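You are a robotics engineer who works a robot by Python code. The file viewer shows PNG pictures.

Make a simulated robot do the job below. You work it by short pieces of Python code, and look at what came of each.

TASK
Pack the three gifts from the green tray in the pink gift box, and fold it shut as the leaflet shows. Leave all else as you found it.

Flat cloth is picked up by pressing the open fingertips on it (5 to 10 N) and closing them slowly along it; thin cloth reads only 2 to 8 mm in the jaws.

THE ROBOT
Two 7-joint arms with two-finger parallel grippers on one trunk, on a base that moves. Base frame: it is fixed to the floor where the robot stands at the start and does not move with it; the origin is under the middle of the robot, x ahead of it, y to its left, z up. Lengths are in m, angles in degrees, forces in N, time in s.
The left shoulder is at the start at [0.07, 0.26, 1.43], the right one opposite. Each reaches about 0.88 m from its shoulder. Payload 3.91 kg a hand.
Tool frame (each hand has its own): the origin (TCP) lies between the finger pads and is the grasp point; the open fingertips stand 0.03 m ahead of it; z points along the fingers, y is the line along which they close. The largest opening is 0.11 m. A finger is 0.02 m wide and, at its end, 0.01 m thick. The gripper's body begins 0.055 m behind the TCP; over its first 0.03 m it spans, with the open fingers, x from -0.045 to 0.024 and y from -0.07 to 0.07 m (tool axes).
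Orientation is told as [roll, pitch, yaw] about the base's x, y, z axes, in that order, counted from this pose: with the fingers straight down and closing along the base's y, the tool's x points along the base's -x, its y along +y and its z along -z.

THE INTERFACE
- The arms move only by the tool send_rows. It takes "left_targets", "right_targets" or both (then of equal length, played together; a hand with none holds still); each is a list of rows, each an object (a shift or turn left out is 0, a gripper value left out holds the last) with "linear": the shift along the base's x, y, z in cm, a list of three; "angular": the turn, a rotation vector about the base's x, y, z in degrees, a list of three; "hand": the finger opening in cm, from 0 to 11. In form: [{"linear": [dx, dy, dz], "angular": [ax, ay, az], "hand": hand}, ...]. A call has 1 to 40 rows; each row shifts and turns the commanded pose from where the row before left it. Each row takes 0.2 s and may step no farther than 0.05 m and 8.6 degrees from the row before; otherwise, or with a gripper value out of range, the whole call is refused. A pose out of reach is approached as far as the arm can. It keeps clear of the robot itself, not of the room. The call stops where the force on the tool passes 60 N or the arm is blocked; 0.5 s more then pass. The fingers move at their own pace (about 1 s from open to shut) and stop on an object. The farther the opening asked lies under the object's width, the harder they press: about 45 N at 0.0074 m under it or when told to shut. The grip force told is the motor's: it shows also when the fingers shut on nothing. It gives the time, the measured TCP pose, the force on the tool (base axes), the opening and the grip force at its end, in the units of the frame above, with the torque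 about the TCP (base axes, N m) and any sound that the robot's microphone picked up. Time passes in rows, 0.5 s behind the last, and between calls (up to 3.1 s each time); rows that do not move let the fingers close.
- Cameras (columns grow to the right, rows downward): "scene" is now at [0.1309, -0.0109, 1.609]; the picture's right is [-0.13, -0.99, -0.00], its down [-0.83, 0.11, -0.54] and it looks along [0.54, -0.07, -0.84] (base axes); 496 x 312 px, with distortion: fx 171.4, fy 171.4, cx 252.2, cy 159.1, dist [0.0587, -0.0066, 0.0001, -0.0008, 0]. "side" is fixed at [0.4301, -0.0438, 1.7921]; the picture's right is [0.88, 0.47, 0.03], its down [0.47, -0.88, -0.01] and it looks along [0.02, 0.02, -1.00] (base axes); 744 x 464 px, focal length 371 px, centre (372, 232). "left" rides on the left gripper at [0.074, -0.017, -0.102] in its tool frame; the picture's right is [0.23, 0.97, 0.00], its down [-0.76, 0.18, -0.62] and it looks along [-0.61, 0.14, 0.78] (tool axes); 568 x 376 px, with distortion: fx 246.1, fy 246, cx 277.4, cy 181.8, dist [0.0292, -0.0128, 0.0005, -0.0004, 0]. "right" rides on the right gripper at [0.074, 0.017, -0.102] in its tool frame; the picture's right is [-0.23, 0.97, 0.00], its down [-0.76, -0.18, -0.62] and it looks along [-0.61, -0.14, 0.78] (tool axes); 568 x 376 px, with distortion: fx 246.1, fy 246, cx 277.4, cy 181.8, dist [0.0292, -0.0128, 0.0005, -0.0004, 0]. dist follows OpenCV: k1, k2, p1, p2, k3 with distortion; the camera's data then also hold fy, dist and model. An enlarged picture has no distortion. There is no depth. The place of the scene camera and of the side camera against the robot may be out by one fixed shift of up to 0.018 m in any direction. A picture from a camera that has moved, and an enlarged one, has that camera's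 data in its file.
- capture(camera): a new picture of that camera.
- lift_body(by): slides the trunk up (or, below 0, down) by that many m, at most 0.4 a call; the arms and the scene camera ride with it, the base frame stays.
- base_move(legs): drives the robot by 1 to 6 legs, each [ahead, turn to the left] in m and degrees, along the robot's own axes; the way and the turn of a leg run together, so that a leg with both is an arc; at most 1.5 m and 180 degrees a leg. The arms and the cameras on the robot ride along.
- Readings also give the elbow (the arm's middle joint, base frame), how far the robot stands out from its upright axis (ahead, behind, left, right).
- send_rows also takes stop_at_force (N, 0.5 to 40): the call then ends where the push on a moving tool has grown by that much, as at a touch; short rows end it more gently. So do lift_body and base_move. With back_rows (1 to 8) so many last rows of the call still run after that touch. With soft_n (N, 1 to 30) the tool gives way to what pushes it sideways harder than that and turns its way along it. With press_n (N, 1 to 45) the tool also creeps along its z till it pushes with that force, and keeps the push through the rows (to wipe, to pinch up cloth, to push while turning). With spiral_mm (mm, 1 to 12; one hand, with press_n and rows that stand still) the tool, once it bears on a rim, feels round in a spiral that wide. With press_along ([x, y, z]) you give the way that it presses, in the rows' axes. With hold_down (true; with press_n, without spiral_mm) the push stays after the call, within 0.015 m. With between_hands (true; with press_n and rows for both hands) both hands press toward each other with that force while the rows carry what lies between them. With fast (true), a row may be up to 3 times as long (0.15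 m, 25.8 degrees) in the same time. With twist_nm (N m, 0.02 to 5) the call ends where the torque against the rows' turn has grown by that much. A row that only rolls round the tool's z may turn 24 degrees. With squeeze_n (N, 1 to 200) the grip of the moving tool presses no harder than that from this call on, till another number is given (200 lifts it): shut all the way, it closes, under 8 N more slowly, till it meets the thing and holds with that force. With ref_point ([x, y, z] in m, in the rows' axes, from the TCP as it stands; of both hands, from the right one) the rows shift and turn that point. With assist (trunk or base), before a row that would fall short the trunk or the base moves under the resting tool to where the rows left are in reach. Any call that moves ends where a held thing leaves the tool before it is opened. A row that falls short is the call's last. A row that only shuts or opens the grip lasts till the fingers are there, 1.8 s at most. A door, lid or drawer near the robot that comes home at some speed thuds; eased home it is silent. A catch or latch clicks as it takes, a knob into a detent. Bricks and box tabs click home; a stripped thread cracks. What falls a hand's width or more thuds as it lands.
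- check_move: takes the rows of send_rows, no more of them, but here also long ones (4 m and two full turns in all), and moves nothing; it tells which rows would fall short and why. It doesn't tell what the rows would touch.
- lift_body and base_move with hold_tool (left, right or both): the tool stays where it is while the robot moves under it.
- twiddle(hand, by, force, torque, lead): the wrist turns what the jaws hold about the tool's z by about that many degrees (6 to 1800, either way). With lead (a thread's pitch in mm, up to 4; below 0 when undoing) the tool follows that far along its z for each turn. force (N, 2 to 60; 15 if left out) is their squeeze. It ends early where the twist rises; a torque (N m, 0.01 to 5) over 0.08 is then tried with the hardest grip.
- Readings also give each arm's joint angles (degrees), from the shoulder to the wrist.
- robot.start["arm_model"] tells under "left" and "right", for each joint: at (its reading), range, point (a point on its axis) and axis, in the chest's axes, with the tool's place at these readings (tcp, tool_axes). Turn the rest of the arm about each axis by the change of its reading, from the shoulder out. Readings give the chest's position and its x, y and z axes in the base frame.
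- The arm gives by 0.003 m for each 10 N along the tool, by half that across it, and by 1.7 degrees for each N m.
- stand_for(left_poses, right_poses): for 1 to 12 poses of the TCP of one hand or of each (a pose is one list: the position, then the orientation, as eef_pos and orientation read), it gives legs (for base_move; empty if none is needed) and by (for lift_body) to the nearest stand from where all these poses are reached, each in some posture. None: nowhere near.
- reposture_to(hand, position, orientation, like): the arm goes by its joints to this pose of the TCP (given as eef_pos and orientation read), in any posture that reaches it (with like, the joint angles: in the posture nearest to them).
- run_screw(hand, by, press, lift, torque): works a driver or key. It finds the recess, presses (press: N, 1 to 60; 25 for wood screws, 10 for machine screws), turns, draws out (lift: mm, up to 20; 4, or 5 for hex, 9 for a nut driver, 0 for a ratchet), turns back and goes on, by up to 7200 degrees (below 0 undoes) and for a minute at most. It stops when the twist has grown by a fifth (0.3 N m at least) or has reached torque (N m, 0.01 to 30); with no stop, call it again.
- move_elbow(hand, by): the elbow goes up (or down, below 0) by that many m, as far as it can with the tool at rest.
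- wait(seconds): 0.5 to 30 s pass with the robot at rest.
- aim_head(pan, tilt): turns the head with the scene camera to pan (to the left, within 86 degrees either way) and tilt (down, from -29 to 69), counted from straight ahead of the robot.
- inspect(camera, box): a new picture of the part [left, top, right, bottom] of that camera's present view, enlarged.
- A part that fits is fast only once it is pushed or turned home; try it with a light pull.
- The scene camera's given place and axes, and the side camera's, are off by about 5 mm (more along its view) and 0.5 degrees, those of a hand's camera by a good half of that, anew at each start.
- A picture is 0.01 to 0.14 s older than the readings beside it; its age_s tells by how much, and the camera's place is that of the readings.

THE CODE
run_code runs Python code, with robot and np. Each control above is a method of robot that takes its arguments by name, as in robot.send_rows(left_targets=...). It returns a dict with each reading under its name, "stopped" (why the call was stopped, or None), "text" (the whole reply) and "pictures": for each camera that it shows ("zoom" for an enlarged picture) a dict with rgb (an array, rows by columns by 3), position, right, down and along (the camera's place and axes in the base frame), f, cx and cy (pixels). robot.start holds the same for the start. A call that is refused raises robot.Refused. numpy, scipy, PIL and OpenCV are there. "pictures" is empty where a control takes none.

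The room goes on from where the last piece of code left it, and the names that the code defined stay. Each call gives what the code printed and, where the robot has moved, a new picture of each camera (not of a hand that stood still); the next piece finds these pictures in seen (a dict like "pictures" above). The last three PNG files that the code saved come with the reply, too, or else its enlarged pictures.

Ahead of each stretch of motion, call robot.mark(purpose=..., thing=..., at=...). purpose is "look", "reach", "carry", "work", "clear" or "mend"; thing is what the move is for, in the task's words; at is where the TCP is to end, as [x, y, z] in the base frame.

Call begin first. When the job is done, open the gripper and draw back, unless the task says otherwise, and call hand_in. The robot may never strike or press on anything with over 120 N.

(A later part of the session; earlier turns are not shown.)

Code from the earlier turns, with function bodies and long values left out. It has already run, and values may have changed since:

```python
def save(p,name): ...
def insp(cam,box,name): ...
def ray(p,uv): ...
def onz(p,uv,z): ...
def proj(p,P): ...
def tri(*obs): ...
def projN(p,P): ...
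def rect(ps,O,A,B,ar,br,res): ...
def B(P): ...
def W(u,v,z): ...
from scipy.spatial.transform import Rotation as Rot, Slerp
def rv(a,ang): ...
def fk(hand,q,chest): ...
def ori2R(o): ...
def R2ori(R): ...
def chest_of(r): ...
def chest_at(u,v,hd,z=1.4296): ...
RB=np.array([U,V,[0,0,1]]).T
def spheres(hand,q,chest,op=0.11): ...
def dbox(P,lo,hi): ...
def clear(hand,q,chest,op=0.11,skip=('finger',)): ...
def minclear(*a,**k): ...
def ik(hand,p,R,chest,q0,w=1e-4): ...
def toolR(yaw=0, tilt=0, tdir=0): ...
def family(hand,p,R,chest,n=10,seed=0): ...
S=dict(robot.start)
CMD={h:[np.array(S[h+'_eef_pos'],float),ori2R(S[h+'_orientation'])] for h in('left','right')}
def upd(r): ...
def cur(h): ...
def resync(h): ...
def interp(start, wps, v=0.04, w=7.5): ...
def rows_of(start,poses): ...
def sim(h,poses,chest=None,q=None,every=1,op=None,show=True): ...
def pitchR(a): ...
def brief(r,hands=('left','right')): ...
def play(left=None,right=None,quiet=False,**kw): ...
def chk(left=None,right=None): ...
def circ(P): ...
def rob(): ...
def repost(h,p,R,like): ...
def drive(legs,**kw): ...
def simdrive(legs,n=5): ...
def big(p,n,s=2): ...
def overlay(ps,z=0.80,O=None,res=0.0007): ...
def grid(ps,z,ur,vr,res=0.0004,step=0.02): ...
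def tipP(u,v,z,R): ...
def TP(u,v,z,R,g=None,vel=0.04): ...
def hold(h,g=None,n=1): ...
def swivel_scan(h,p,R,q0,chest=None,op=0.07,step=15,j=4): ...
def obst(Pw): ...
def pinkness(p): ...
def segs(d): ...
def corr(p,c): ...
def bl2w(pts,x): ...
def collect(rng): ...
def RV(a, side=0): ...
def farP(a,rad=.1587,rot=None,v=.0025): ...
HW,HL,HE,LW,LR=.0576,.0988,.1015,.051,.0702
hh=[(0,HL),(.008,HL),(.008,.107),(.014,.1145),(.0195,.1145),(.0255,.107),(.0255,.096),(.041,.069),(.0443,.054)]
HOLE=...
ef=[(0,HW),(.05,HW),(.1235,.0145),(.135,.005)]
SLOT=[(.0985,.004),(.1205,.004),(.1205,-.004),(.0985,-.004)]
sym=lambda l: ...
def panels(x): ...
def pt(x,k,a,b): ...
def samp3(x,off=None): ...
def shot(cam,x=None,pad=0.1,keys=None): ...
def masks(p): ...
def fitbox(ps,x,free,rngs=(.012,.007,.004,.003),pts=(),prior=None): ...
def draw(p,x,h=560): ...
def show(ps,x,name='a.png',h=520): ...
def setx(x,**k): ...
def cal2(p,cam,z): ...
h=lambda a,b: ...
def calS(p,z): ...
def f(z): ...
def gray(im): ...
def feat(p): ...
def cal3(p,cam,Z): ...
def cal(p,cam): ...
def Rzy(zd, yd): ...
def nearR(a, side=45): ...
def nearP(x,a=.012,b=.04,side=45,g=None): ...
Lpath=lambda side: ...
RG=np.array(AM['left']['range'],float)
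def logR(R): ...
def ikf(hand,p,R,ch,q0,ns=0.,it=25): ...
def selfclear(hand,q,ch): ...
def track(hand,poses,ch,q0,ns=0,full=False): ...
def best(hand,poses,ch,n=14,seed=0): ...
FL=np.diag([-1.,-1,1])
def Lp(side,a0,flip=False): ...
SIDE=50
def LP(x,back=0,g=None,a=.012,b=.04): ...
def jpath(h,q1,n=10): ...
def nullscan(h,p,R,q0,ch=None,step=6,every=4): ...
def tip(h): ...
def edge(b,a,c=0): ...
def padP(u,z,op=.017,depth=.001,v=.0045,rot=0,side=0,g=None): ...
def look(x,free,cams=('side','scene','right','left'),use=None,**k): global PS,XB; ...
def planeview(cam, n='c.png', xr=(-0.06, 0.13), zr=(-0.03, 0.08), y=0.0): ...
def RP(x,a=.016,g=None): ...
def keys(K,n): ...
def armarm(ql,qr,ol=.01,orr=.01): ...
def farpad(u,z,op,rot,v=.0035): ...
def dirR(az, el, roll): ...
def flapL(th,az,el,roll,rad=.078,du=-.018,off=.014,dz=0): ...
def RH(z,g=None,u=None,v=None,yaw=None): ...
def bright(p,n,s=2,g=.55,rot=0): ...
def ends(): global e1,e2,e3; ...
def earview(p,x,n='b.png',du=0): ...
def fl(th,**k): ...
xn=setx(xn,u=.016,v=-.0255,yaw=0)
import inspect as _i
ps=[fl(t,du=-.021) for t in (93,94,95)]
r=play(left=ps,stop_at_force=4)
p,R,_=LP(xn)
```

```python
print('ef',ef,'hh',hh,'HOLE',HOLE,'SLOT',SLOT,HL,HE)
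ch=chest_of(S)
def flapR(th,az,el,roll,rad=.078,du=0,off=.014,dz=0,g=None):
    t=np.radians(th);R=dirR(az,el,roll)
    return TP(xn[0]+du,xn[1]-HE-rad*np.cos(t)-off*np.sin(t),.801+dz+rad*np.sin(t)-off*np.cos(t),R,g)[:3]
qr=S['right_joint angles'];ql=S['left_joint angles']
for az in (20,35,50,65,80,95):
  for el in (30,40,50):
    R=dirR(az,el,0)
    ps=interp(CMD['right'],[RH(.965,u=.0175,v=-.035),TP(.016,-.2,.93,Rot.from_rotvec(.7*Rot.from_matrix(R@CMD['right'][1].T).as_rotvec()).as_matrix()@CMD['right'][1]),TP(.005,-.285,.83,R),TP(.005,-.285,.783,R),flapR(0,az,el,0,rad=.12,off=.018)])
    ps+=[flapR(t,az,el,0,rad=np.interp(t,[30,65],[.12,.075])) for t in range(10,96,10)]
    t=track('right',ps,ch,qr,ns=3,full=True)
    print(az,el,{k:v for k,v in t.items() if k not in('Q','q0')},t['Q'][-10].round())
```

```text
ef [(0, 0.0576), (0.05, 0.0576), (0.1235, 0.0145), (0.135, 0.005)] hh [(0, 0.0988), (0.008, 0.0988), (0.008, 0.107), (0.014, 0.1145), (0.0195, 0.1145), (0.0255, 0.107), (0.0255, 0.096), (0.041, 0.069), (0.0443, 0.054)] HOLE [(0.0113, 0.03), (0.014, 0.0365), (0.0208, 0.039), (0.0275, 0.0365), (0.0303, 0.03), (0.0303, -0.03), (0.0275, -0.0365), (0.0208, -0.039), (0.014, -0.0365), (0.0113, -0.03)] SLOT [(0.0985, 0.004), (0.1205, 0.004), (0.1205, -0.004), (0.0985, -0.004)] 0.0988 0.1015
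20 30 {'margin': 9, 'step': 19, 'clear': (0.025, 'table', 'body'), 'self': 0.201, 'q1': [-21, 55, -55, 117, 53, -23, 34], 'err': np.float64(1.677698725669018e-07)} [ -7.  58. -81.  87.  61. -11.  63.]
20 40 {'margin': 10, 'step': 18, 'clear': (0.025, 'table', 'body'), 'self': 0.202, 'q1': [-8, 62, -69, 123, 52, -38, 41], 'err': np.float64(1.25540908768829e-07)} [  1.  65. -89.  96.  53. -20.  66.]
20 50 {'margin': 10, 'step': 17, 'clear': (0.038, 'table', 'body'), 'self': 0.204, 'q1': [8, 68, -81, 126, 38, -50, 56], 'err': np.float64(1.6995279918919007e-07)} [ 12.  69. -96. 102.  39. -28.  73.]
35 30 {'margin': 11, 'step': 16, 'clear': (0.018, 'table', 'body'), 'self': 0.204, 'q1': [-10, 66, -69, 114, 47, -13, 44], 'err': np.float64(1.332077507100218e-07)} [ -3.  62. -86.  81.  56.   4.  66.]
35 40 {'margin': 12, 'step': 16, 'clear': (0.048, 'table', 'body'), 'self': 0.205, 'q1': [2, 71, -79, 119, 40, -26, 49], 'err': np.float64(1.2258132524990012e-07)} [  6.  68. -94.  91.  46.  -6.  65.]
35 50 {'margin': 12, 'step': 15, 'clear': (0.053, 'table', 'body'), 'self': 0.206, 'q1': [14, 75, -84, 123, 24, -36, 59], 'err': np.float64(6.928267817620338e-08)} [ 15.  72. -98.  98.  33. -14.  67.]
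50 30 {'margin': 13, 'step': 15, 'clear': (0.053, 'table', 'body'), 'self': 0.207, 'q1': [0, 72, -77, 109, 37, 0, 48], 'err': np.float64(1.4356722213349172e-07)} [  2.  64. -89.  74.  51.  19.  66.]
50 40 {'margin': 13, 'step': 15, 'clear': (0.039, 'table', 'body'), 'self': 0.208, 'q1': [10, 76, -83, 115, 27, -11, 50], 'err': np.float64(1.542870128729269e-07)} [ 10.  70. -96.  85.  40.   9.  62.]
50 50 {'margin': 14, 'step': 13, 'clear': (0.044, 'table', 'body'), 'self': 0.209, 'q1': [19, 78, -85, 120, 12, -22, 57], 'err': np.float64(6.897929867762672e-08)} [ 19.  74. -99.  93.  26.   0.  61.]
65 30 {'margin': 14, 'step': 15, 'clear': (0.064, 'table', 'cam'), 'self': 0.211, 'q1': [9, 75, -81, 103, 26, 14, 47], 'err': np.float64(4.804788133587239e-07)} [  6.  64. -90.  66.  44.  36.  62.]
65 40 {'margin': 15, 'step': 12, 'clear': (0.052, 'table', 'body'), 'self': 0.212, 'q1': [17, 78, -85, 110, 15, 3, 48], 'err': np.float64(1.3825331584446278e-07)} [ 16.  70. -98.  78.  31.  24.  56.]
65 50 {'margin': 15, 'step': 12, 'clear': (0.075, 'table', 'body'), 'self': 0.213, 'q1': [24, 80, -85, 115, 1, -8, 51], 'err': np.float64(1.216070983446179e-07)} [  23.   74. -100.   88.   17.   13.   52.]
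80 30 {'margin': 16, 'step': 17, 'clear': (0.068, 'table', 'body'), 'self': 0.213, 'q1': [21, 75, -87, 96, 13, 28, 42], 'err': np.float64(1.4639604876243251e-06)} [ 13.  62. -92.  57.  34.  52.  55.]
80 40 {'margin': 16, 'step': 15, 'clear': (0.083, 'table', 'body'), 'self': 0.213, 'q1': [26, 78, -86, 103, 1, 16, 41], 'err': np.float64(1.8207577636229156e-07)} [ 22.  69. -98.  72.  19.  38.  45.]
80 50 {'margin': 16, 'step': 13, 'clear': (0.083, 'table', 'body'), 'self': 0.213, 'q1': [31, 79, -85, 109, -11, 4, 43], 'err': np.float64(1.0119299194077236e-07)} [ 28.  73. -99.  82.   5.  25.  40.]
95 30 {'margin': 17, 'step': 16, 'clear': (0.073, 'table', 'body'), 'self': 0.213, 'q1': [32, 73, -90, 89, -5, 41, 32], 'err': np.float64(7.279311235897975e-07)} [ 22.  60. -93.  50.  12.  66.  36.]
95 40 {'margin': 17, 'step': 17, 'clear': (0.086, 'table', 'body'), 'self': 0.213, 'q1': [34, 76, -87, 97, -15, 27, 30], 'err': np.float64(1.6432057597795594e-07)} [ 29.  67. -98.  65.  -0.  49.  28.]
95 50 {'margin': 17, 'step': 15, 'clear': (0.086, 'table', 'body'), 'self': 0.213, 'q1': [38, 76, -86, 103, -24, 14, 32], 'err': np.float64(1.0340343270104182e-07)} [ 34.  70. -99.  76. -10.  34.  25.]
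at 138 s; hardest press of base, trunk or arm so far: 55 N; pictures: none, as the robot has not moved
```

```python
def LH(side,flip,v,z,u=.0165,g=None,tilt=0):
    R=RB@rv([0,-1,0],np.radians(tilt))@RB.T@nearR(90,side)
    if flip:R=R@FL
    return TP(u,v,z,R,g)[:3]
# left flap + ears sample points
fp=[W(xn[0]+b*s,xn[1]+HE+a*np.cos(np.radians(93)),.801+a) for a in np.linspace(0,.135,28) for b in [np.interp(a,[e[0] for e in ef],[e[1] for e in ef])] for s in(-1,-.5,0,.5,1)]+[W(.016,.089,z) for z in(.90,.91,.92)]
fp=np.array(fp)
def flapclr(q,op=.005):
    return min((round(float(np.linalg.norm(fp-s[0],axis=1).min()-s[1]),3),s[2]) for s in spheres('left',q,ch,op))
for flip in (1,0):
  for side in (10,20,30,40,50):
    for v,z in((-.0255,.899),(0.0,.905),(.025,.905)):
        P=LH(side,flip,v,z)
        mid=Rot.from_rotvec(.6*Rot.from_matrix(P[1]@CMD['left'][1].T).as_rotvec()).as_matrix()@CMD['left'][1]
        ps=interp(CMD['left'],[fl(78,du=-.025),TP(0,.11,.965,mid),(P[0]-.06*P[1][:,2],P[1],None),P])
        t=track('left',ps,ch,ql,ns=3,full=True)
        print(flip,side,v,len(ps),{k:v for k,v in t.items() if k not in('Q','q0','err')},round(t['err'],4),flapclr(t['Q'][-1]),armarm(t['Q'][-1],qr))
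```

```text
1 10 -0.0255 14 {'margin': 1, 'step': 16, 'clear': (0.038, 'leaflet', 'j5'), 'self': 0.145, 'q1': [57, -22, -74, 34, -78, -36, 38]} 0.1622 (0.022, 'body') (0.063, 'j6', 'j6')
1 10 0.0 14 {'margin': 1, 'step': 16, 'clear': (0.056, 'leaflet', 'cam'), 'self': 0.154, 'q1': [63, -22, -91, 43, -75, -17, 48]} 0.1205 (0.012, 'finger') (0.041, 'j6', 'j6')
1 10 0.025 14 {'margin': 1, 'step': 16, 'clear': (0.061, 'table', 'cam'), 'self': 0.156, 'q1': [65, -22, -91, 46, -75, -16, 49]} 0.0757 (-0.002, 'finger') (0.028, 'j6', 'j6')
1 20 -0.0255 13 {'margin': 1, 'step': 20, 'clear': (0.061, 'table', 'cam'), 'self': 0.145, 'q1': [57, -22, -79, 41, -72, -21, 36]} 0.0856 (-0.01, 'finger') (0.026, 'body', 'body')
1 20 0.0 13 {'margin': 1, 'step': 16, 'clear': (0.061, 'table', 'cam'), 'self': 0.153, 'q1': [63, -22, -88, 49, -67, -14, 45]} 0.0337 (0.012, 'finger') (0.002, 'body', 'body')
1 20 0.025 13 {'margin': 2, 'step': 16, 'clear': (0.061, 'table', 'cam'), 'self': 0.169, 'q1': [70, -21, -103, 58, -59, -2, 57]} 0.0 (0.019, 'finger') (0.0, 'body', 'body')
1 30 -0.0255 13 {'margin': 1, 'step': 13, 'clear': (0.061, 'table', 'cam'), 'self': 0.151, 'q1': [61, -22, -92, 50, -57, -5, 44]} 0.0055 (0.04, 'body') (-0.028, 'body', 'body')
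1 30 0.0 13 {'margin': 5, 'step': 13, 'clear': (0.061, 'table', 'cam'), 'self': 0.171, 'q1': [67, -18, -101, 59, -51, 1, 54]} 0.0 (0.033, 'finger') (-0.007, 'body', 'body')
1 30 0.025 13 {'margin': 8, 'step': 13, 'clear': (0.061, 'table', 'cam'), 'self': 0.181, 'q1': [68, -15, -102, 63, -50, 1, 54]} 0.0 (0.011, 'finger') (0.018, 'body', 'body')
1 40 -0.0255 13 {'margin': 6, 'step': 12, 'clear': (0.059, 'leaflet', 'body'), 'self': 0.165, 'q1': [62, -17, -98, 56, -45, 4, 46]} 0.0 (0.027, 'body') (-0.014, 'body', 'body')
1 40 0.0 13 {'margin': 10, 'step': 12, 'clear': (0.059, 'leaflet', 'body'), 'self': 0.176, 'q1': [63, -13, -98, 62, -45, 4, 47]} 0.0 (0.021, 'finger') (0.01, 'body', 'body')
1 40 0.025 13 {'margin': 14, 'step': 12, 'clear': (0.049, 'leaflet', 'cam'), 'self': 0.183, 'q1': [64, -9, -97, 65, -45, 4, 47]} 0.0 (0.002, 'finger') (0.035, 'body', 'body')
1 50 -0.0255 12 {'margin': 10, 'step': 12, 'clear': (0.042, 'leaflet', 'j5'), 'self': 0.168, 'q1': [57, -13, -94, 56, -40, 10, 40]} 0.0 (0.01, 'body') (-0.011, 'finger', 'finger')
1 50 0.0 12 {'margin': 14, 'step': 11, 'clear': (0.038, 'leaflet', 'j5'), 'self': 0.176, 'q1': [58, -9, -94, 61, -41, 10, 40]} 0.0 (0.009, 'finger') (0.015, 'finger', 'finger')
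1 50 0.025 12 {'margin': 18, 'step': 11, 'clear': (0.032, 'leaflet', 'j5'), 'self': 0.182, 'q1': [59, -5, -93, 64, -41, 10, 40]} 0.0 (-0.005, 'finger') (0.039, 'finger', 'finger')
0 10 -0.0255 22 {'margin': 1, 'step': 20, 'clear': (0.061, 'table', 'cam'), 'self': 0.12, 'q1': [22, -22, -37, 61, -23, -95, 139]} 0.1651 (0.007, 'body') (0.016, 'cam', 'body')
0 10 0.0 22 {'margin': 1, 'step': 30, 'clear': (0.061, 'table', 'cam'), 'self': 0.121, 'q1': [20, -22, -39, 67, -8, -98, 125]} 0.1373 (0.015, 'body') (0.005, 'cam', 'body')
0 10 0.025 22 {'margin': 1, 'step': 41, 'clear': (0.061, 'table', 'cam'), 'self': 0.122, 'q1': [21, -22, -42, 69, 11, -99, 108]} 0.1167 (0.024, 'finger') (0.009, 'cam', 'body')
0 20 -0.0255 22 {'margin': 1, 'step': 70, 'clear': (0.029, 'leaflet', 'j5'), 'self': 0.121, 'q1': [31, -22, -27, 50, -63, -81, 171]} 0.1664 (0.019, 'body') (0.02, 'cam', 'body')
0 20 0.0 22 {'margin': 1, 'step': 46, 'clear': (0.061, 'table', 'cam'), 'self': 0.121, 'q1': [16, -22, -29, 71, -11, -96, 118]} 0.1497 (0.018, 'cam') (0.034, 'cam', 'body')
0 20 0.025 22 {'margin': 1, 'step': 39, 'clear': (0.061, 'table', 'cam'), 'self': 0.12, 'q1': [16, -22, -35, 73, 21, -97, 92]} 0.1279 (0.032, 'cam') (0.041, 'cam', 'body')
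0 30 -0.0255 22 {'margin': 1, 'step': 107, 'clear': (0.023, 'leaflet', 'j5'), 'self': 0.074, 'q1': [32, -22, -25, 49, -67, -69, 171]} 0.1835 (-0.003, 'finger') (0.012, 'cam', 'body')
0 30 0.0 22 {'margin': 1, 'step': 52, 'clear': (0.034, 'leaflet', 'body'), 'self': 0.074, 'q1': [11, -22, -25, 75, 16, -96, 88]} 0.1859 (0.035, 'cam') (0.079, 'cam', 'body')
0 30 0.025 22 {'margin': 1, 'step': 39, 'clear': (0.018, 'leaflet', 'body'), 'self': 0.074, 'q1': [13, -22, -27, 76, 31, -98, 75]} 0.1656 (0.051, 'cam') (0.088, 'cam', 'body')
0 40 -0.0255 23 {'margin': 1, 'step': 59, 'clear': (-0.006, 'leaflet', 'body'), 'self': 0.04, 'q1': [8, -22, -18, 76, 22, -96, 74]} 0.2465 (0.056, 'cam') (0.124, 'cam', 'body')
0 40 0.0 23 {'margin': 1, 'step': 51, 'clear': (-0.023, 'leaflet', 'body'), 'self': 0.04, 'q1': [23, -22, -19, 62, 81, -103, 25]} 0.2243 (0.111, 'cam') (0.174, 'j5', 'body')
0 40 0.025 23 {'margin': 1, 'step': 51, 'clear': (-0.018, 'leaflet', 'body'), 'self': 0.04, 'q1': [22, -22, -26, 67, 81, -110, 28]} 0.2253 (0.1, 'finger') (0.141, 'cam', 'body')
0 50 -0.0255 24 {'margin': 1, 'step': 23, 'clear': (0.009, 'leaflet', 'j5'), 'self': 0.133, 'q1': [35, -22, -29, 42, -69, -38, 171]} 0.0524 (-0.013, 'body') (-0.001, 'finger', 'finger')
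0 50 0.0 24 {'margin': 1, 'step': 23, 'clear': (0.007, 'leaflet', 'j5'), 'self': 0.134, 'q1': [33, -22, -21, 46, -75, -44, 171]} 0.0877 (0.004, 'body') (0.016, 'finger', 'finger')
0 50 0.025 24 {'margin': 1, 'step': 164, 'clear': (-0.025, 'leaflet', 'body'), 'self': 0.138, 'q1': [23, -22, -10, 62, 83, -109, 13]} 0.219 (0.143, 'cam') (0.202, 'cam', 'body')
at 138 s; hardest press of base, trunk or arm so far: 55 N; pictures: none, as the robot has not moved
```

```python
def slerp(Ra,Rb,s): return Rot.from_rotvec(s*Rot.from_matrix(Rb@Ra.T).as_rotvec()).as_matrix()@Ra
PL=LH(40,1,.006,.905);Ra=CMD['left'][1];Rb=PL[1]
psL=interp(CMD['left'],[TP(-.006,.100,.885,Ra,None,.02),TP(-.004,.112,.915,slerp(Ra,Rb,.2)),TP(0,.112,.945,slerp(Ra,Rb,.48)),TP(.008,.092,.966,slerp(Ra,Rb,.76),2.5),(PL[0]-.08*Rb[:,2],Rb,2.5)],w=8.3)
t=track('left',psL,ch,ql,ns=0,full=True);print({k:v for k,v in t.items() if k!='Q'})
for P,q in zip(psL,t['Q']):print(B(P[0]+.03*P[1][:,2]),P[2],q.round(),flapclr(q,.025 if P[2] else 0),armarm(q,qr,.025),minclear('left',q,ch,.025))
chk(left=psL)
```

```text
{'margin': 19, 'step': 13, 'clear': (0.053, 'leaflet', 'body'), 'self': 0.188, 'q0': [19, 12, -75, 96, 6, -32, 25], 'q1': [60, -4, -77, 74, -64, -6, 44], 'err': np.float64(9.171255455235498e-05)}
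[-0.006  0.1    0.885] None [ 19.  12. -75.  96.   6. -32.  25.] (0.017, 'finger') (0.095, 'body', 'body') (0.064, 'table', 'cam')
[-0.0049  0.1059  0.9   ] None [ 24.  14. -74.  99.  -5. -34.  30.] (0.025, 'finger') (0.099, 'body', 'body') (0.062, 'leaflet', 'body')
[-0.004  0.112  0.915] None [ 28.  16. -72. 101. -16. -35.  36.] (0.029, 'finger') (0.101, 'finger', 'body') (0.057, 'leaflet', 'body')
[-0.0019  0.1118  0.93  ] None [ 35.  15. -72. 101. -29. -32.  44.] (0.031, 'finger') (0.096, 'finger', 'body') (0.055, 'leaflet', 'body')
[-0.     0.112  0.945] None [ 41.  14. -71. 100. -41. -28.  49.] (0.038, 'finger') (0.092, 'finger', 'body') (0.053, 'leaflet', 'body')
[0.004  0.1018 0.9555] 2.5 [ 47.  11. -72.  95. -49. -23.  51.] (0.04, 'finger') (0.081, 'finger', 'body') (0.06, 'leaflet', 'body')
[0.008 0.092 0.966] 2.5 [ 53.   7. -73.  90. -56. -17.  51.] (0.04, 'finger') (0.071, 'finger', 'body') (0.07, 'leaflet', 'body')
[0.0122 0.0745 0.9661] 2.5 [ 57.   2. -75.  83. -60. -11.  48.] (0.031, 'finger') (0.056, 'finger', 'body') (0.062, 'leaflet', 'cam')
[0.0165 0.0574 0.9663] 2.5 [ 60.  -4. -77.  74. -64.  -6.  44.] (0.03, 'finger') (0.041, 'finger', 'body') (0.059, 'leaflet', 'cam')
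every row is in reach
at 138 s; hardest press of base, trunk or arm so far: 55 N; pictures: scene, side
```

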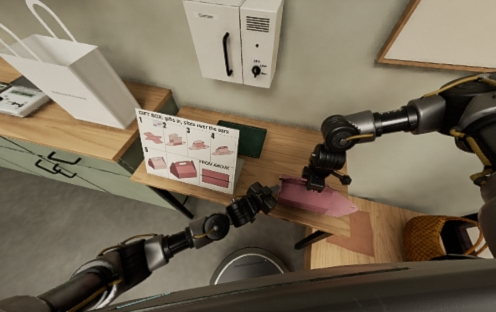

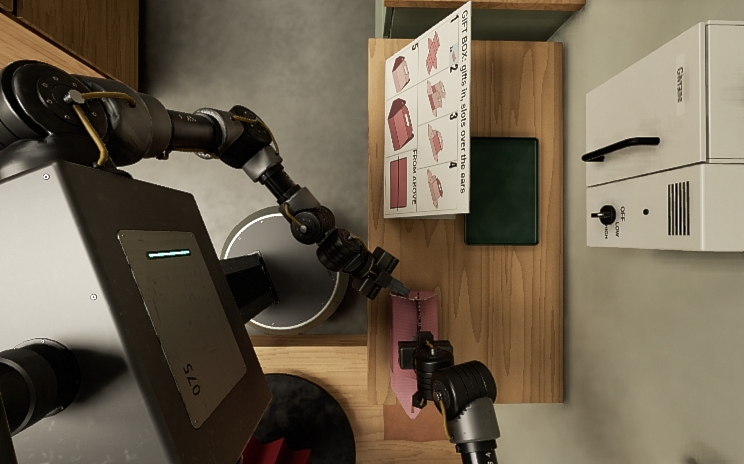

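```python
robot.mark(purpose='reach',thing='handles of the gift box',at=PL[0].tolist())
r=play(left=psL,squeeze_n=200)
print(tip('left'),tip('right'))
insp('side',[370,262,470,325],'s1.png')
insp('scene',[245,150,345,213],'s2.png')
```

```text
t 140.3 stopped: None {"left joints allow a turn about the tool's z of": [260.0, -140.0], 'hardest press of base, trunk or arm so far': '55 N', 'stops so far': 1} chest z 1.3683
  left B [0.0173 0.0749 0.9889] err mm [ 1.6 -1.2 -0.4] deg 0.2 F(B) [ 0.5 -0.8  0.2] M(B) [ 0.01 -0.02  0.01] w 0.0248 gf 0.1 q [ 60.  -4. -77.  74. -63.  -5.  44.] (0.061, 'leaflet', 'cam')
[0.0172 0.0556 0.966 ] [ 0.0167 -0.0283  0.893 ]
at 140 s; hardest press of base, trunk or arm so far: 55 N; pictures: scene, left, side, s1.png, s2.png
```

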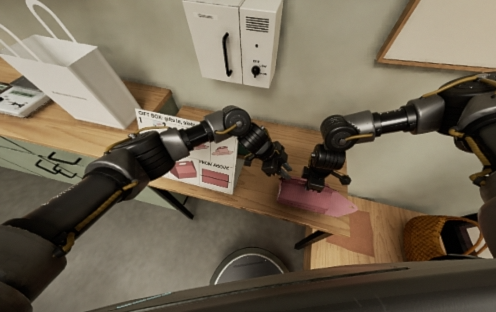

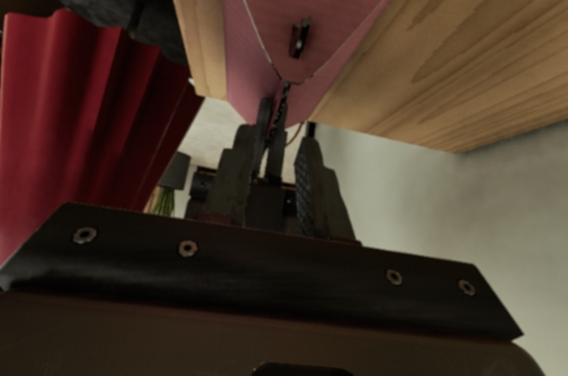

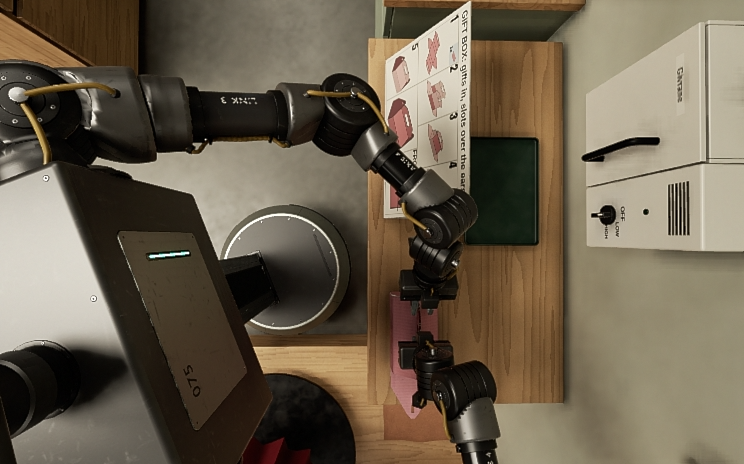

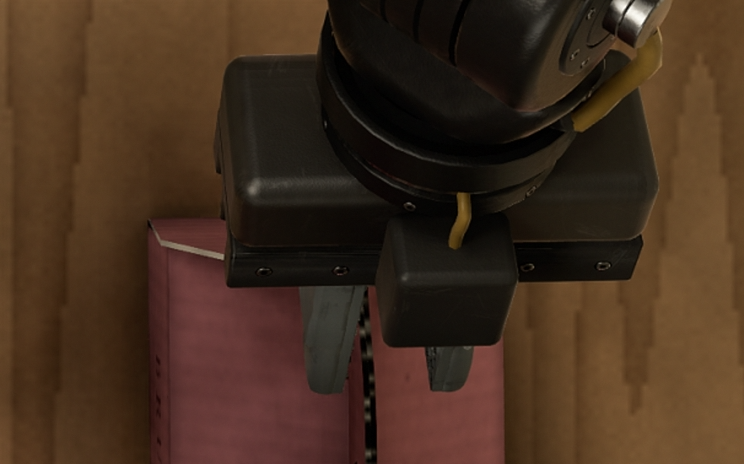

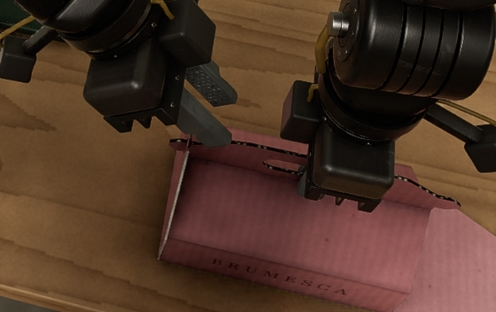

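```python
p=insp('side',[380,385,450,429],'s1.png')
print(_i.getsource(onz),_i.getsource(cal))
Rr0=CMD['right'][1];RF=dirR(80,35,0)
psR=[TP(.0170,-.0285,.892,Rr0,None)[:3],TP(.0170,-.0285,.892,Rr0,2.5)[:3]]
psR+=interp(psR[-1][:2],[TP(.017,-.042,.915,Rr0,2.5,.03),TP(.017,-.068,.945,slerp(Rr0,RF,.06),2.5,.045),TP(.016,-.13,.958,slerp(Rr0,RF,.25),2.5,.045),TP(.014,-.20,.94,slerp(Rr0,RF,.5),0,.045),TP(.011,-.262,.89,slerp(Rr0,RF,.77),0,.045),TP(.009,-.285,.825,RF,0,.04),TP(.009,-.28,.785,RF,0,.022)])
psL=hold('left',2.5,3)+interp(CMD['left'],[(PL[0]-.02*PL[1][:,2],PL[1],2.5,.016),(PL[0],PL[1],2.5,.01)])
psL+=[(PL[0],PL[1],None)]*(len(psR)-len(psL))
ch=chest_of(S);ql=S['left_joint angles'];qr=S['right_joint angles']
tl=track('left',psL,ch,ql,full=True);tr=track('right',psR,ch,qr,full=True)
for i in range(len(psR)):print(B(psR[i][0]+.03*psR[i][1][:,2]),tr['Q'][i].round(),minclear('right',tr['Q'][i],ch,.025),'|',tl['Q'][i].round(),flapclr(tl['Q'][i],.025),armarm(tl['Q'][i],tr['Q'][i],.025,.025))
chk(left=psL,right=psR)
```

```text
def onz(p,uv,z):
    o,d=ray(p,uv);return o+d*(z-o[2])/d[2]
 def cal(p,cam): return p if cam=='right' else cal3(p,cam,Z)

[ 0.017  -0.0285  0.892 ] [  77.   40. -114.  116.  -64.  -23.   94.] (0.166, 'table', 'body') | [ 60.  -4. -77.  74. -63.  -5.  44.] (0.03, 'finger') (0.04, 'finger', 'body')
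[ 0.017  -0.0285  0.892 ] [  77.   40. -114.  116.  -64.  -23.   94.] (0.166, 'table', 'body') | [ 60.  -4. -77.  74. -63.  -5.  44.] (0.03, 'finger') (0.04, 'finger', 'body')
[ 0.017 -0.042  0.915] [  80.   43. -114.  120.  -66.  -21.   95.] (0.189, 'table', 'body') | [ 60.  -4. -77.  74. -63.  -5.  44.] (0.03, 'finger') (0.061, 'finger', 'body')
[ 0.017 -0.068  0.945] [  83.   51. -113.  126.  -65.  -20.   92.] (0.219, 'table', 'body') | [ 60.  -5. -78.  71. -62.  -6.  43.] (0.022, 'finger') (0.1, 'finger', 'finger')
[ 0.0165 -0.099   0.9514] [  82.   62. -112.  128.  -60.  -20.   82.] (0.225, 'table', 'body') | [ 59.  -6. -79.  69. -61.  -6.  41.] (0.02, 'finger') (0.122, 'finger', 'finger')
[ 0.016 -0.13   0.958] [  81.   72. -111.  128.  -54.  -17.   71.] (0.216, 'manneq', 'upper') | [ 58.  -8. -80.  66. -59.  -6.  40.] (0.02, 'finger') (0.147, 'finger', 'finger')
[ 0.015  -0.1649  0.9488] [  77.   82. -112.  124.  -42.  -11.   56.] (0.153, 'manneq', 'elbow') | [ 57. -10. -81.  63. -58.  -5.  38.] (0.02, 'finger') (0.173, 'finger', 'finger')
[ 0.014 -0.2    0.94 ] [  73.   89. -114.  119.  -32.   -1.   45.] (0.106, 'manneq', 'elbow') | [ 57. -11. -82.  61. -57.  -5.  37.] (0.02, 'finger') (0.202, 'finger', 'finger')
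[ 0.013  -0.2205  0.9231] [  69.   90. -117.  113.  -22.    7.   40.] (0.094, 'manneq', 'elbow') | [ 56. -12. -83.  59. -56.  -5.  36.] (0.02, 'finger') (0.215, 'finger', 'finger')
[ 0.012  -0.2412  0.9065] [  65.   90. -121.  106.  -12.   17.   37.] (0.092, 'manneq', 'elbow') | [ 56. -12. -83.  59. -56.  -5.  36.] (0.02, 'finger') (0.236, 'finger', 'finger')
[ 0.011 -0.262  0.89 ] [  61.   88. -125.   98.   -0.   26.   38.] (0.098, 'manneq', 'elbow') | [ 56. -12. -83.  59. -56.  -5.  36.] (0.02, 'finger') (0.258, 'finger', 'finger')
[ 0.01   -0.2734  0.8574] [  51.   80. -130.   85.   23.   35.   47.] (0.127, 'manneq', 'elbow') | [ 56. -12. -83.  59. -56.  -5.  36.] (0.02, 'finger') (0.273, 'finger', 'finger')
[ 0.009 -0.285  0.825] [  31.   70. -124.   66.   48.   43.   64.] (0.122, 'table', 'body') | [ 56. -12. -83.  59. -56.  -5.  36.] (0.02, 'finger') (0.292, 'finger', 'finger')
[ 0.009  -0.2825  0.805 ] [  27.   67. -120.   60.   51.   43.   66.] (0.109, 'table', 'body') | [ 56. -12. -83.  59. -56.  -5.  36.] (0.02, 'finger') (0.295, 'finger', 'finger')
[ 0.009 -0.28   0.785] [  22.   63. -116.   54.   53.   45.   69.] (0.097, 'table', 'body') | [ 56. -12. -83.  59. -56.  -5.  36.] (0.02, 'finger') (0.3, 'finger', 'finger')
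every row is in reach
at 140 s; hardest press of base, trunk or arm so far: 55 N; pictures: scene, side, s1.png
```

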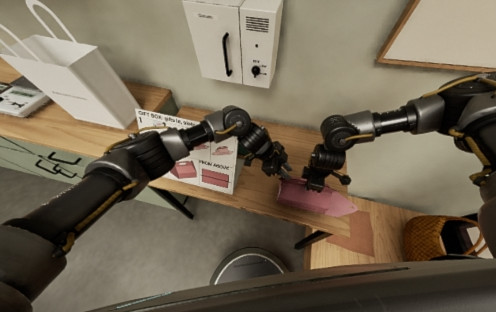

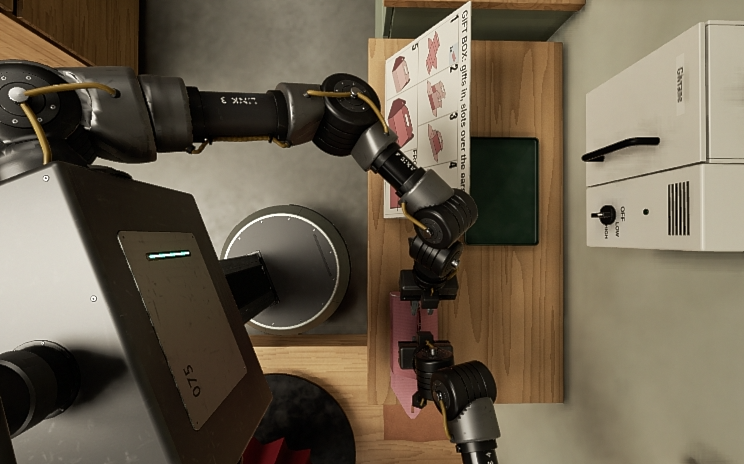

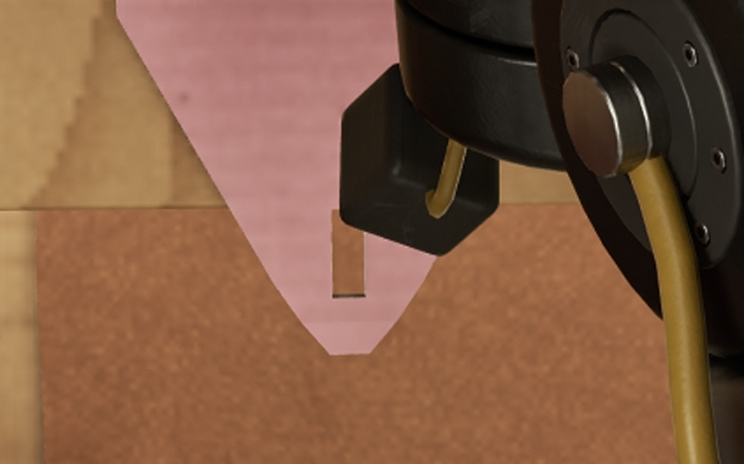

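```python
pc=cal(p,'side')
for uv in[(350,354),(348,210),(348,296),(100,209),(530,203)]:print(uv,B(onz(pc,uv,.801)))
def swivel(hand,P,q0):
    out=[]
    for sg in(1,-1):
        q=np.array(q0,float);n0=None
        for k in range(40):
            pp,RR,pts,ax=fk(hand,q,ch);J=np.vstack([np.cross(ax,pp-pts).T,.2*ax.T]);n=np.linalg.svd(J)[2][-1]
            n=n*sg*np.sign(n[0]) if n0 is None else n*np.sign(n@n0);n0=n
            q2=q+8*n
            if (np.minimum(q2-RG[:,0],RG[:,1]-q2)<5).any():break
            q,e=ikf(hand,P[0],P[1],ch,q2);c=clear(hand,q,ch,.02);out.append((round(q[0]),c['manneq'][0],round(np.minimum(q-RG[:,0],RG[:,1]-q).min())))
    return sorted(out)[::3]
for i in(3,5,7,9,11,14):print(i,swivel('right',psR[i],tr['Q'][i]))
```

```text
(350, 354) [ 0.0149 -0.2615  0.801 ]
(348, 210) [ 0.015  -0.2255  0.801 ]
(348, 296) [ 0.0147 -0.247   0.801 ]
(100, 209) [-0.0476 -0.2233  0.801 ]
(530, 203) [ 0.0612 -0.2251  0.801 ]
3 [(72, 0.271, 8), (87, 0.275, 18), (97, 0.277, 11)]
5 [(31, 0.19, 6), (44, 0.196, 14), (58, 0.204, 16), (72, 0.21, 16), (90, 0.222, 16), (103, 0.235, 5)]
7 [(-29, 0.069, 26), (-27, 0.064, 26), (-23, 0.06, 14), (-16, 0.097, 25), (0, 0.101, 25), (17, 0.102, 25), (34, 0.103, 25), (50, 0.104, 25), (67, 0.105, 25), (90, 0.107, 16)]
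9 [(-49, 0.067, 17), (-47, 0.084, 19), (-41, 0.087, 25), (-36, 0.088, 30), (-30, 0.026, 15), (-25, 0.09, 38), (-8, 0.09, 38), (9, 0.091, 38), (26, 0.091, 38), (43, 0.091, 38), (60, 0.092, 32), (82, 0.092, 9)]
11 [(-31, 0.035, 35), (-30, 0.034, 36), (-28, 0.035, 26), (-26, 0.038, 16), (-22, 0.043, 6), (-14, 0.073, 52), (-1, 0.085, 58), (13, 0.095, 58), (28, 0.105, 47), (42, 0.117, 29)]
14 [(-9, 0.085, 48), (-8, 0.084, 53), (-8, 0.098, 26), (-6, 0.111, 17), (-4, 0.119, 12), (0, 0.092, 61), (6, 0.103, 60), (13, 0.115, 55), (19, 0.129, 40), (24, 0.148, 22), (25, 0.156, 5)]
at 140 s; hardest press of base, trunk or arm so far: 55 N; pictures: none, as the robot has not moved
```

```python
psL=psL[:9]+[(PL[0],PL[1],0)]*(len(psR)-9)
robot.mark(purpose='reach',thing='right end flap of the gift box (left hand takes the handles)',at=psR[-1][0].tolist())
r=play(left=psL,right=psR,squeeze_n=200)
print(tip('left'),tip('right'))
insp('side',[330,280,510,440],'s1.png')
insp('scene',[265,160,365,223],'s2.png')
```

```text
t 144.0 stopped: None {"left joints allow a turn about the tool's z of": [260.0, -110.0], "right joints allow a turn about the tool's z of": [200.0, -270.0], 'hardest press of base, trunk or arm so far': '55 N', 'stops so far': 1} chest z 1.3672
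  left B [0.0173 0.0254 0.927 ] err mm [ 0.7  0.5 -1. ] deg 0.1 F(B) [-0.3  0.1 -0.2] M(B) [-0.07 -0.06  0.03] w 0.0035 gf 44.9 q [ 56. -12. -82.  59. -56.  -5.  36.] (0.05, 'leaflet', 'j5')
  right B [ 0.0032 -0.3042  0.803 ] err mm [-1.4 -0.7  0.8] deg 0.2 F(B) [ 0.4 -0.   0. ] M(B) [ 0.01 -0.    0.01] w 0.0 gf 35.2 q [  20.   64. -111.   56.   48.   46.   65.] (0.099, 'table', 'body')
[0.0173 0.0061 0.9041] [ 0.0074 -0.28    0.7858]
at 144 s; hardest press of base, trunk or arm so far: 55 N; pictures: scene, right, left, side, s1.png, s2.png
```

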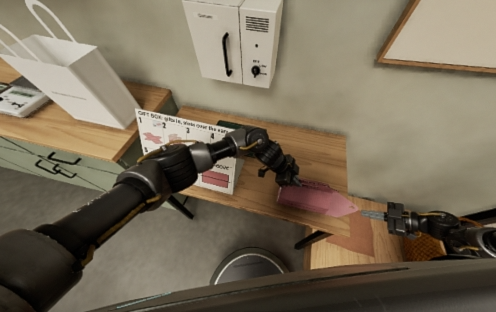

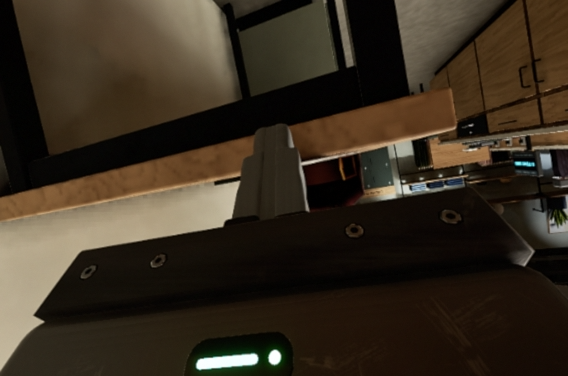

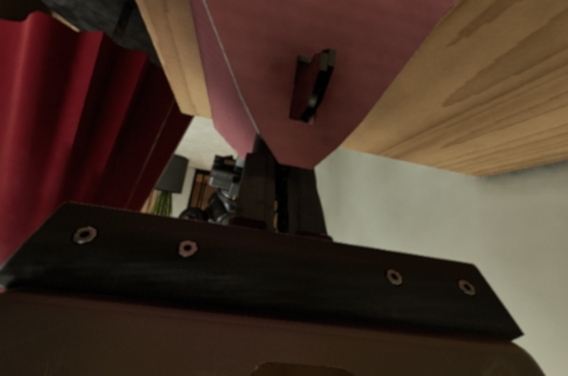

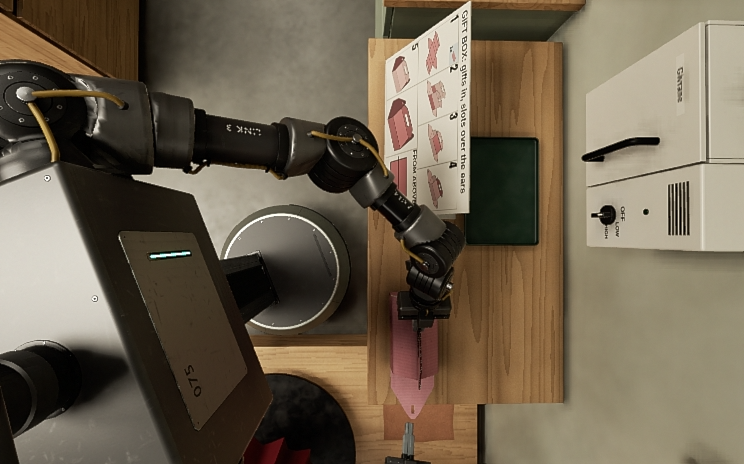

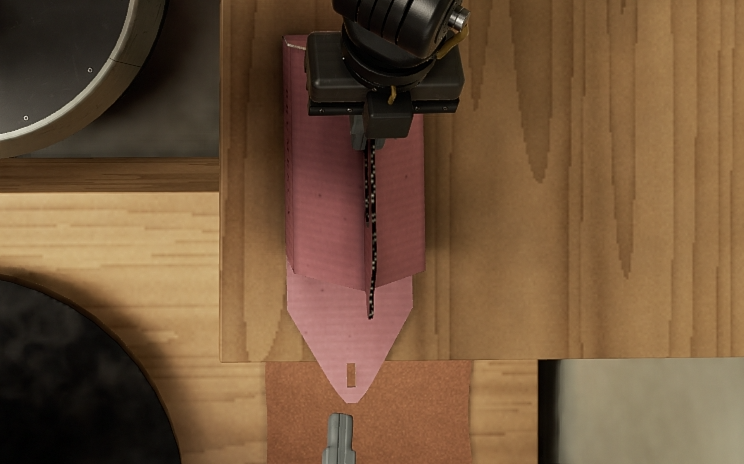

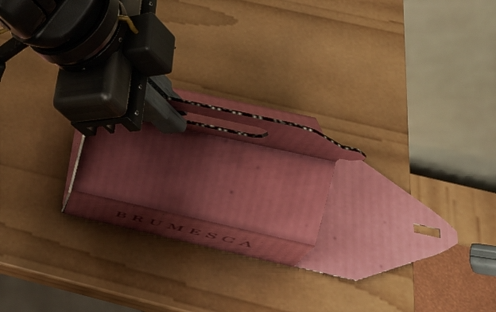

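```python
ps_=insp('side',[380,370,460,420],'s1.png')
pl_=insp('left',[260,35,380,135],'s2.png')
pc_=insp('scene',[315,178,365,210],'s3.png')
```

```text
at 144 s; hardest press of base, trunk or arm so far: 55 N; pictures: s1.png, s2.png, s3.png
```

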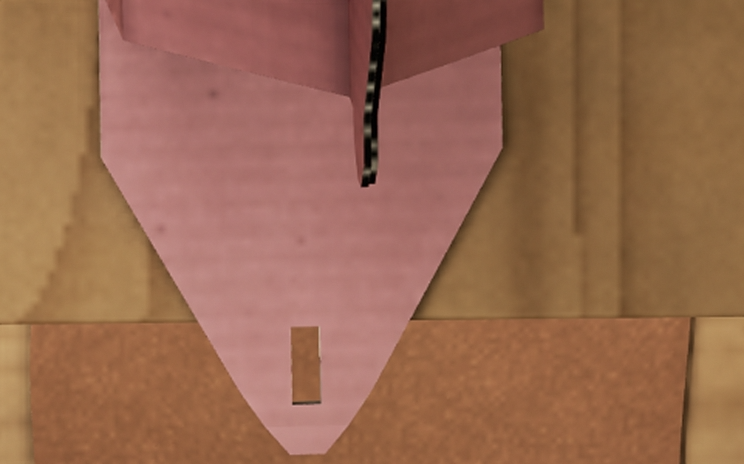

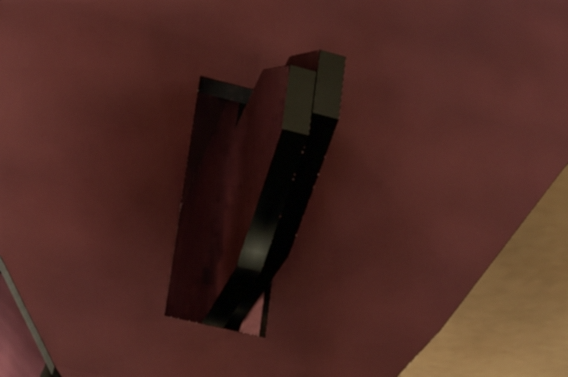

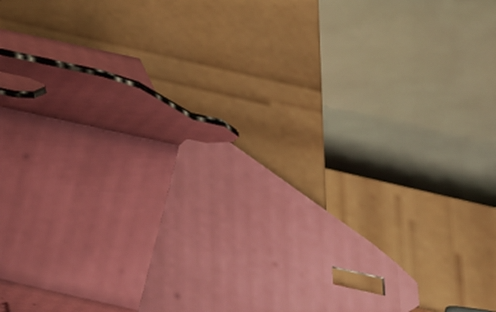

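```python
pc=cal(ps_,'side')
for uv,z in[((369,185),.912),((305,327),.801),((306,403),.801),((307,454),.801),((101,157),.801),((503,148),.801),((351,97),.893)]:print(uv,B(onz(pc,uv,z)))
xn[0]=.0155
def fr(th,**k):
    k.setdefault('rad',float(np.interp(th,[0,25,68],[.126,.122,.073])));k.setdefault('du',-.001)
    return flapR(th,80,float(np.interp(th,[30,70],[35,30])),0,**k)
psR=interp(CMD['right'],[TP(.0125,-.264,.780,RF,None,.02),TP(.014,-.254,.783,RF,None,.02)])+[fr(t) for t in(3,9,16,23,30,37,44,51,58,64,70,74,77)]
ch=chest_of(S);ql=S['left_joint angles'];qr=S['right_joint angles']
tr=track('right',psR,ch,qr,full=True)
for i in range(len(psR)):print(B(psR[i][0]+.03*psR[i][1][:,2]),tr['Q'][i].round(),minclear('right',tr['Q'][i],ch,.0),armarm(ql,tr['Q'][i],.005,.0))
chk(right=psR)
```

```text
(369, 185) [ 0.0173 -0.1401  0.912 ]
(305, 327) [ 0.0151 -0.2263  0.801 ]
(306, 403) [ 0.0151 -0.2479  0.801 ]
(307, 454) [ 0.0151 -0.2625  0.801 ]
(101, 157) [-0.0426 -0.1762  0.801 ]
(503, 148) [ 0.073  -0.1769  0.801 ]
(351, 97) [ 0.0159 -0.1251  0.893 ]
[ 0.0125 -0.264   0.78  ] [  23.   64. -114.   58.   46.   44.   64.] (0.08, 'table', 'body') (0.286, 'finger', 'finger')
[ 0.014 -0.254  0.783] [  26.   64. -116.   61.   44.   42.   62.] (0.073, 'table', 'body') (0.276, 'finger', 'finger')
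[ 0.0145 -0.2531  0.7936] [  28.   66. -118.   65.   43.   41.   61.] (0.078, 'table', 'body') (0.271, 'finger', 'finger')
[ 0.0145 -0.2522  0.8067] [  31.   68. -120.   69.   41.   40.   59.] (0.085, 'table', 'body') (0.265, 'finger', 'finger')
[ 0.0145 -0.2495  0.8216] [  35.   71. -122.   74.   39.   39.   57.] (0.093, 'table', 'body') (0.258, 'finger', 'finger')
[ 0.0145 -0.2451  0.8359] [  39.   73. -124.   78.   36.   38.   55.] (0.101, 'table', 'body') (0.25, 'finger', 'finger')
[ 0.0145 -0.2347  0.847 ] [  42.   75. -125.   83.   33.   36.   52.] (0.104, 'table', 'body') (0.237, 'finger', 'finger')
[ 0.0145 -0.2219  0.855 ] [  44.   75. -126.   86.   31.   35.   51.] (0.104, 'table', 'body') (0.223, 'finger', 'finger')
[ 0.0145 -0.2089  0.8606] [  45.   75. -126.   88.   30.   33.   51.] (0.103, 'table', 'body') (0.209, 'finger', 'finger')
[ 0.0145 -0.196   0.864 ] [  45.   75. -125.   89.   30.   32.   50.] (0.101, 'table', 'body') (0.196, 'finger', 'finger')
[ 0.0145 -0.1836  0.8652] [  45.   74. -125.   90.   31.   31.   50.] (0.098, 'table', 'body') (0.184, 'finger', 'finger')
[ 0.0145 -0.1736  0.8646] [  45.   74. -125.   91.   31.   31.   50.] (0.09, 'table', 'cam') (0.174, 'finger', 'finger')
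[ 0.0145 -0.1651  0.8648] [  45.   73. -125.   91.   32.   30.   50.] (0.082, 'table', 'cam') (0.166, 'finger', 'finger')
[ 0.0145 -0.1606  0.8673] [  45.   73. -125.   92.   31.   29.   50.] (0.081, 'table', 'cam') (0.161, 'finger', 'finger')
[ 0.0145 -0.1571  0.869 ] [  46.   73. -125.   93.   30.   29.   50.] (0.079, 'table', 'cam') (0.157, 'finger', 'finger')
every row is in reach
at 144 s; hardest press of base, trunk or arm so far: 55 N; pictures: scene, side
```

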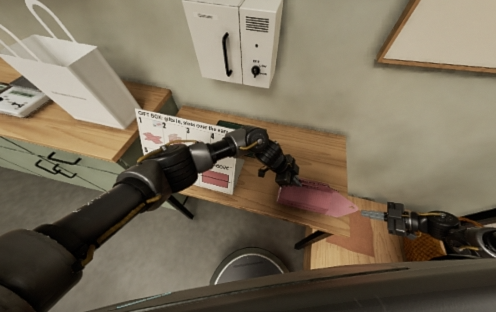

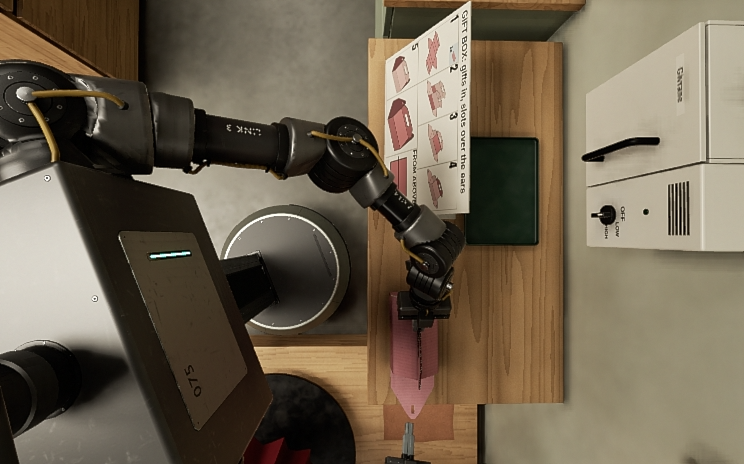

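```python
psR=psR[:-2]+[fr(75),fr(79),fr(82)]
robot.mark(purpose='work',thing='right end flap of the gift box',at=psR[-1][0].tolist())
r=play(right=psR)
print(tip('left'),tip('right'),RB.T@S['left_wrist_force'])
ps_=insp('side',[385,365,449,405],'s1.png')
pc_=insp('scene',[310,175,360,207],'s3.png')
```

```text
t 147.6 stopped: None {"right joints allow a turn about the tool's z of": [130.0, -220.0], 'hardest press of base, trunk or arm so far': '55 N', 'stops so far': 1} chest z 1.3672
  right B [ 0.0083 -0.1773  0.8883] err mm [-1.1 -1.4  2. ] deg 0.4 F(B) [-0.3 -0.3 -0.1] M(B) [-0.04  0.    0.  ] w 0.0 gf 34.9 q [  43.   74. -120.   95.   27.   28.   48.] (0.077, 'table', 'cam')
[0.0174 0.0062 0.9041] [ 0.0131 -0.1517  0.8733] [ 0.3014 -0.2814 -0.2   ]
at 148 s; hardest press of base, trunk or arm so far: 55 N; pictures: scene, right, side, s1.png, s3.png
```

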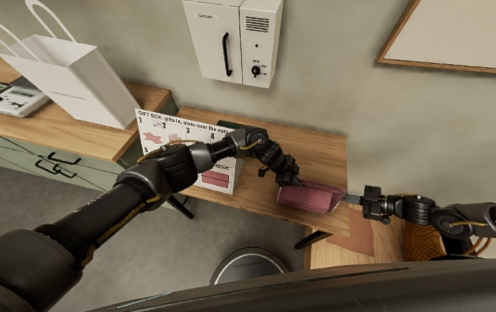

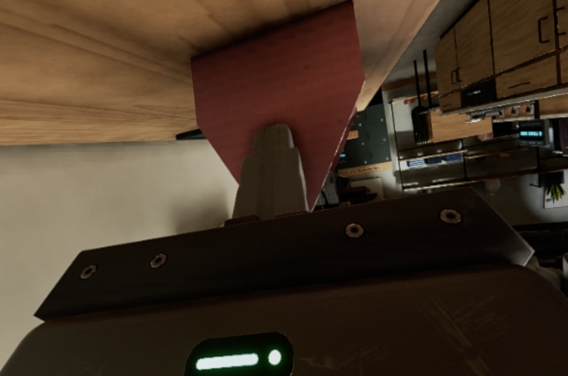

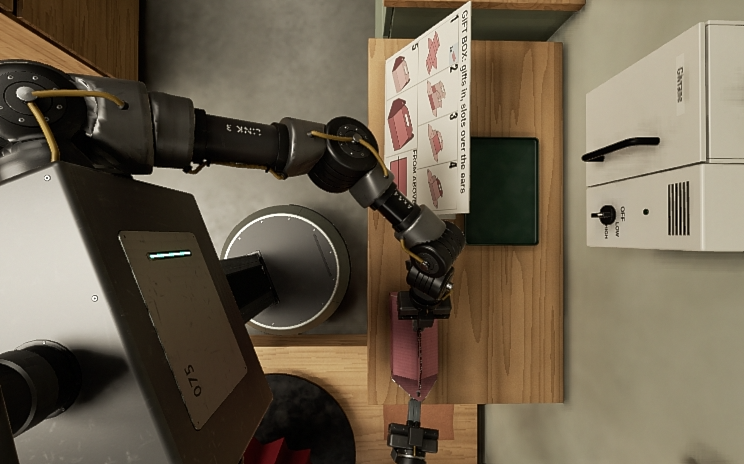

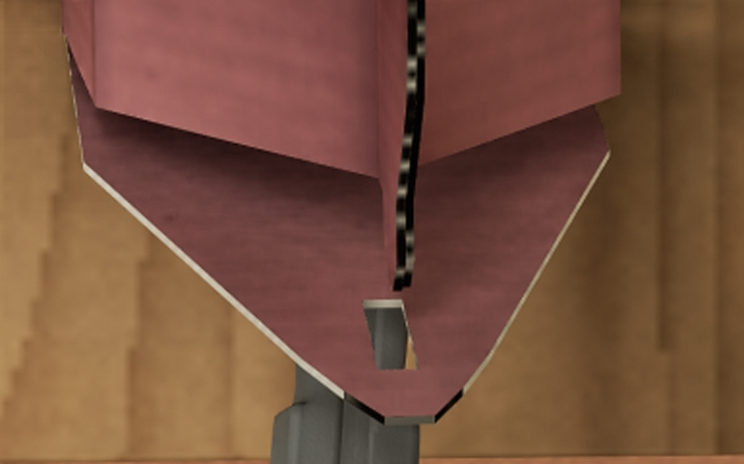

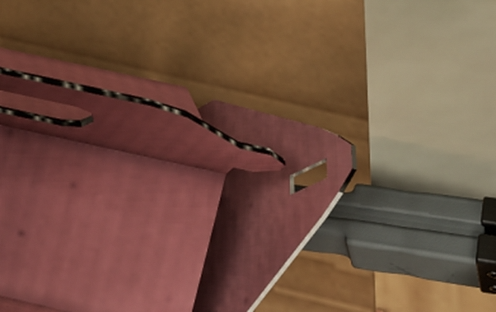

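```python
psL=[LH(40,1,.006,.9035,u=.0165),LH(40,1,.006,.902,u=.016),LH(40,1,.006,.9012,u=.015),LH(40,1,.006,.901,u=.0138)]
robot.mark(purpose='work',thing='handles of the gift box: ears in line with the right slot',at=psL[-1][0].tolist())
r=play(left=psL)
print(tip('left'),tip('right'))
ps_=insp('side',[385,365,449,405],'s1.png')
pl_=insp('left',[260,35,380,135],'s2.png')
pc_=insp('scene',[310,175,360,207],'s3.png')
```

```text
t 148.7 stopped: None {"left joints allow a turn about the tool's z of": [260.0, -110.0], 'hardest press of base, trunk or arm so far': '55 N', 'stops so far': 1} chest z 1.3673
  left B [0.0175 0.0248 0.9284] err mm [3.4 1.4 4.4] deg 0.3 F(B) [4.7 0.5 8.5] M(B) [ 0.15 -0.05  0.06] w 0.0035 gf 45.1 q [ 56. -12. -82.  59. -56.  -5.  36.] (0.05, 'leaflet', 'j5')
[0.0176 0.0055 0.9055] [ 0.0128 -0.152   0.8733]
at 149 s; hardest press of base, trunk or arm so far: 55 N; pictures: scene, side, s1.png, s2.png, s3.png
```

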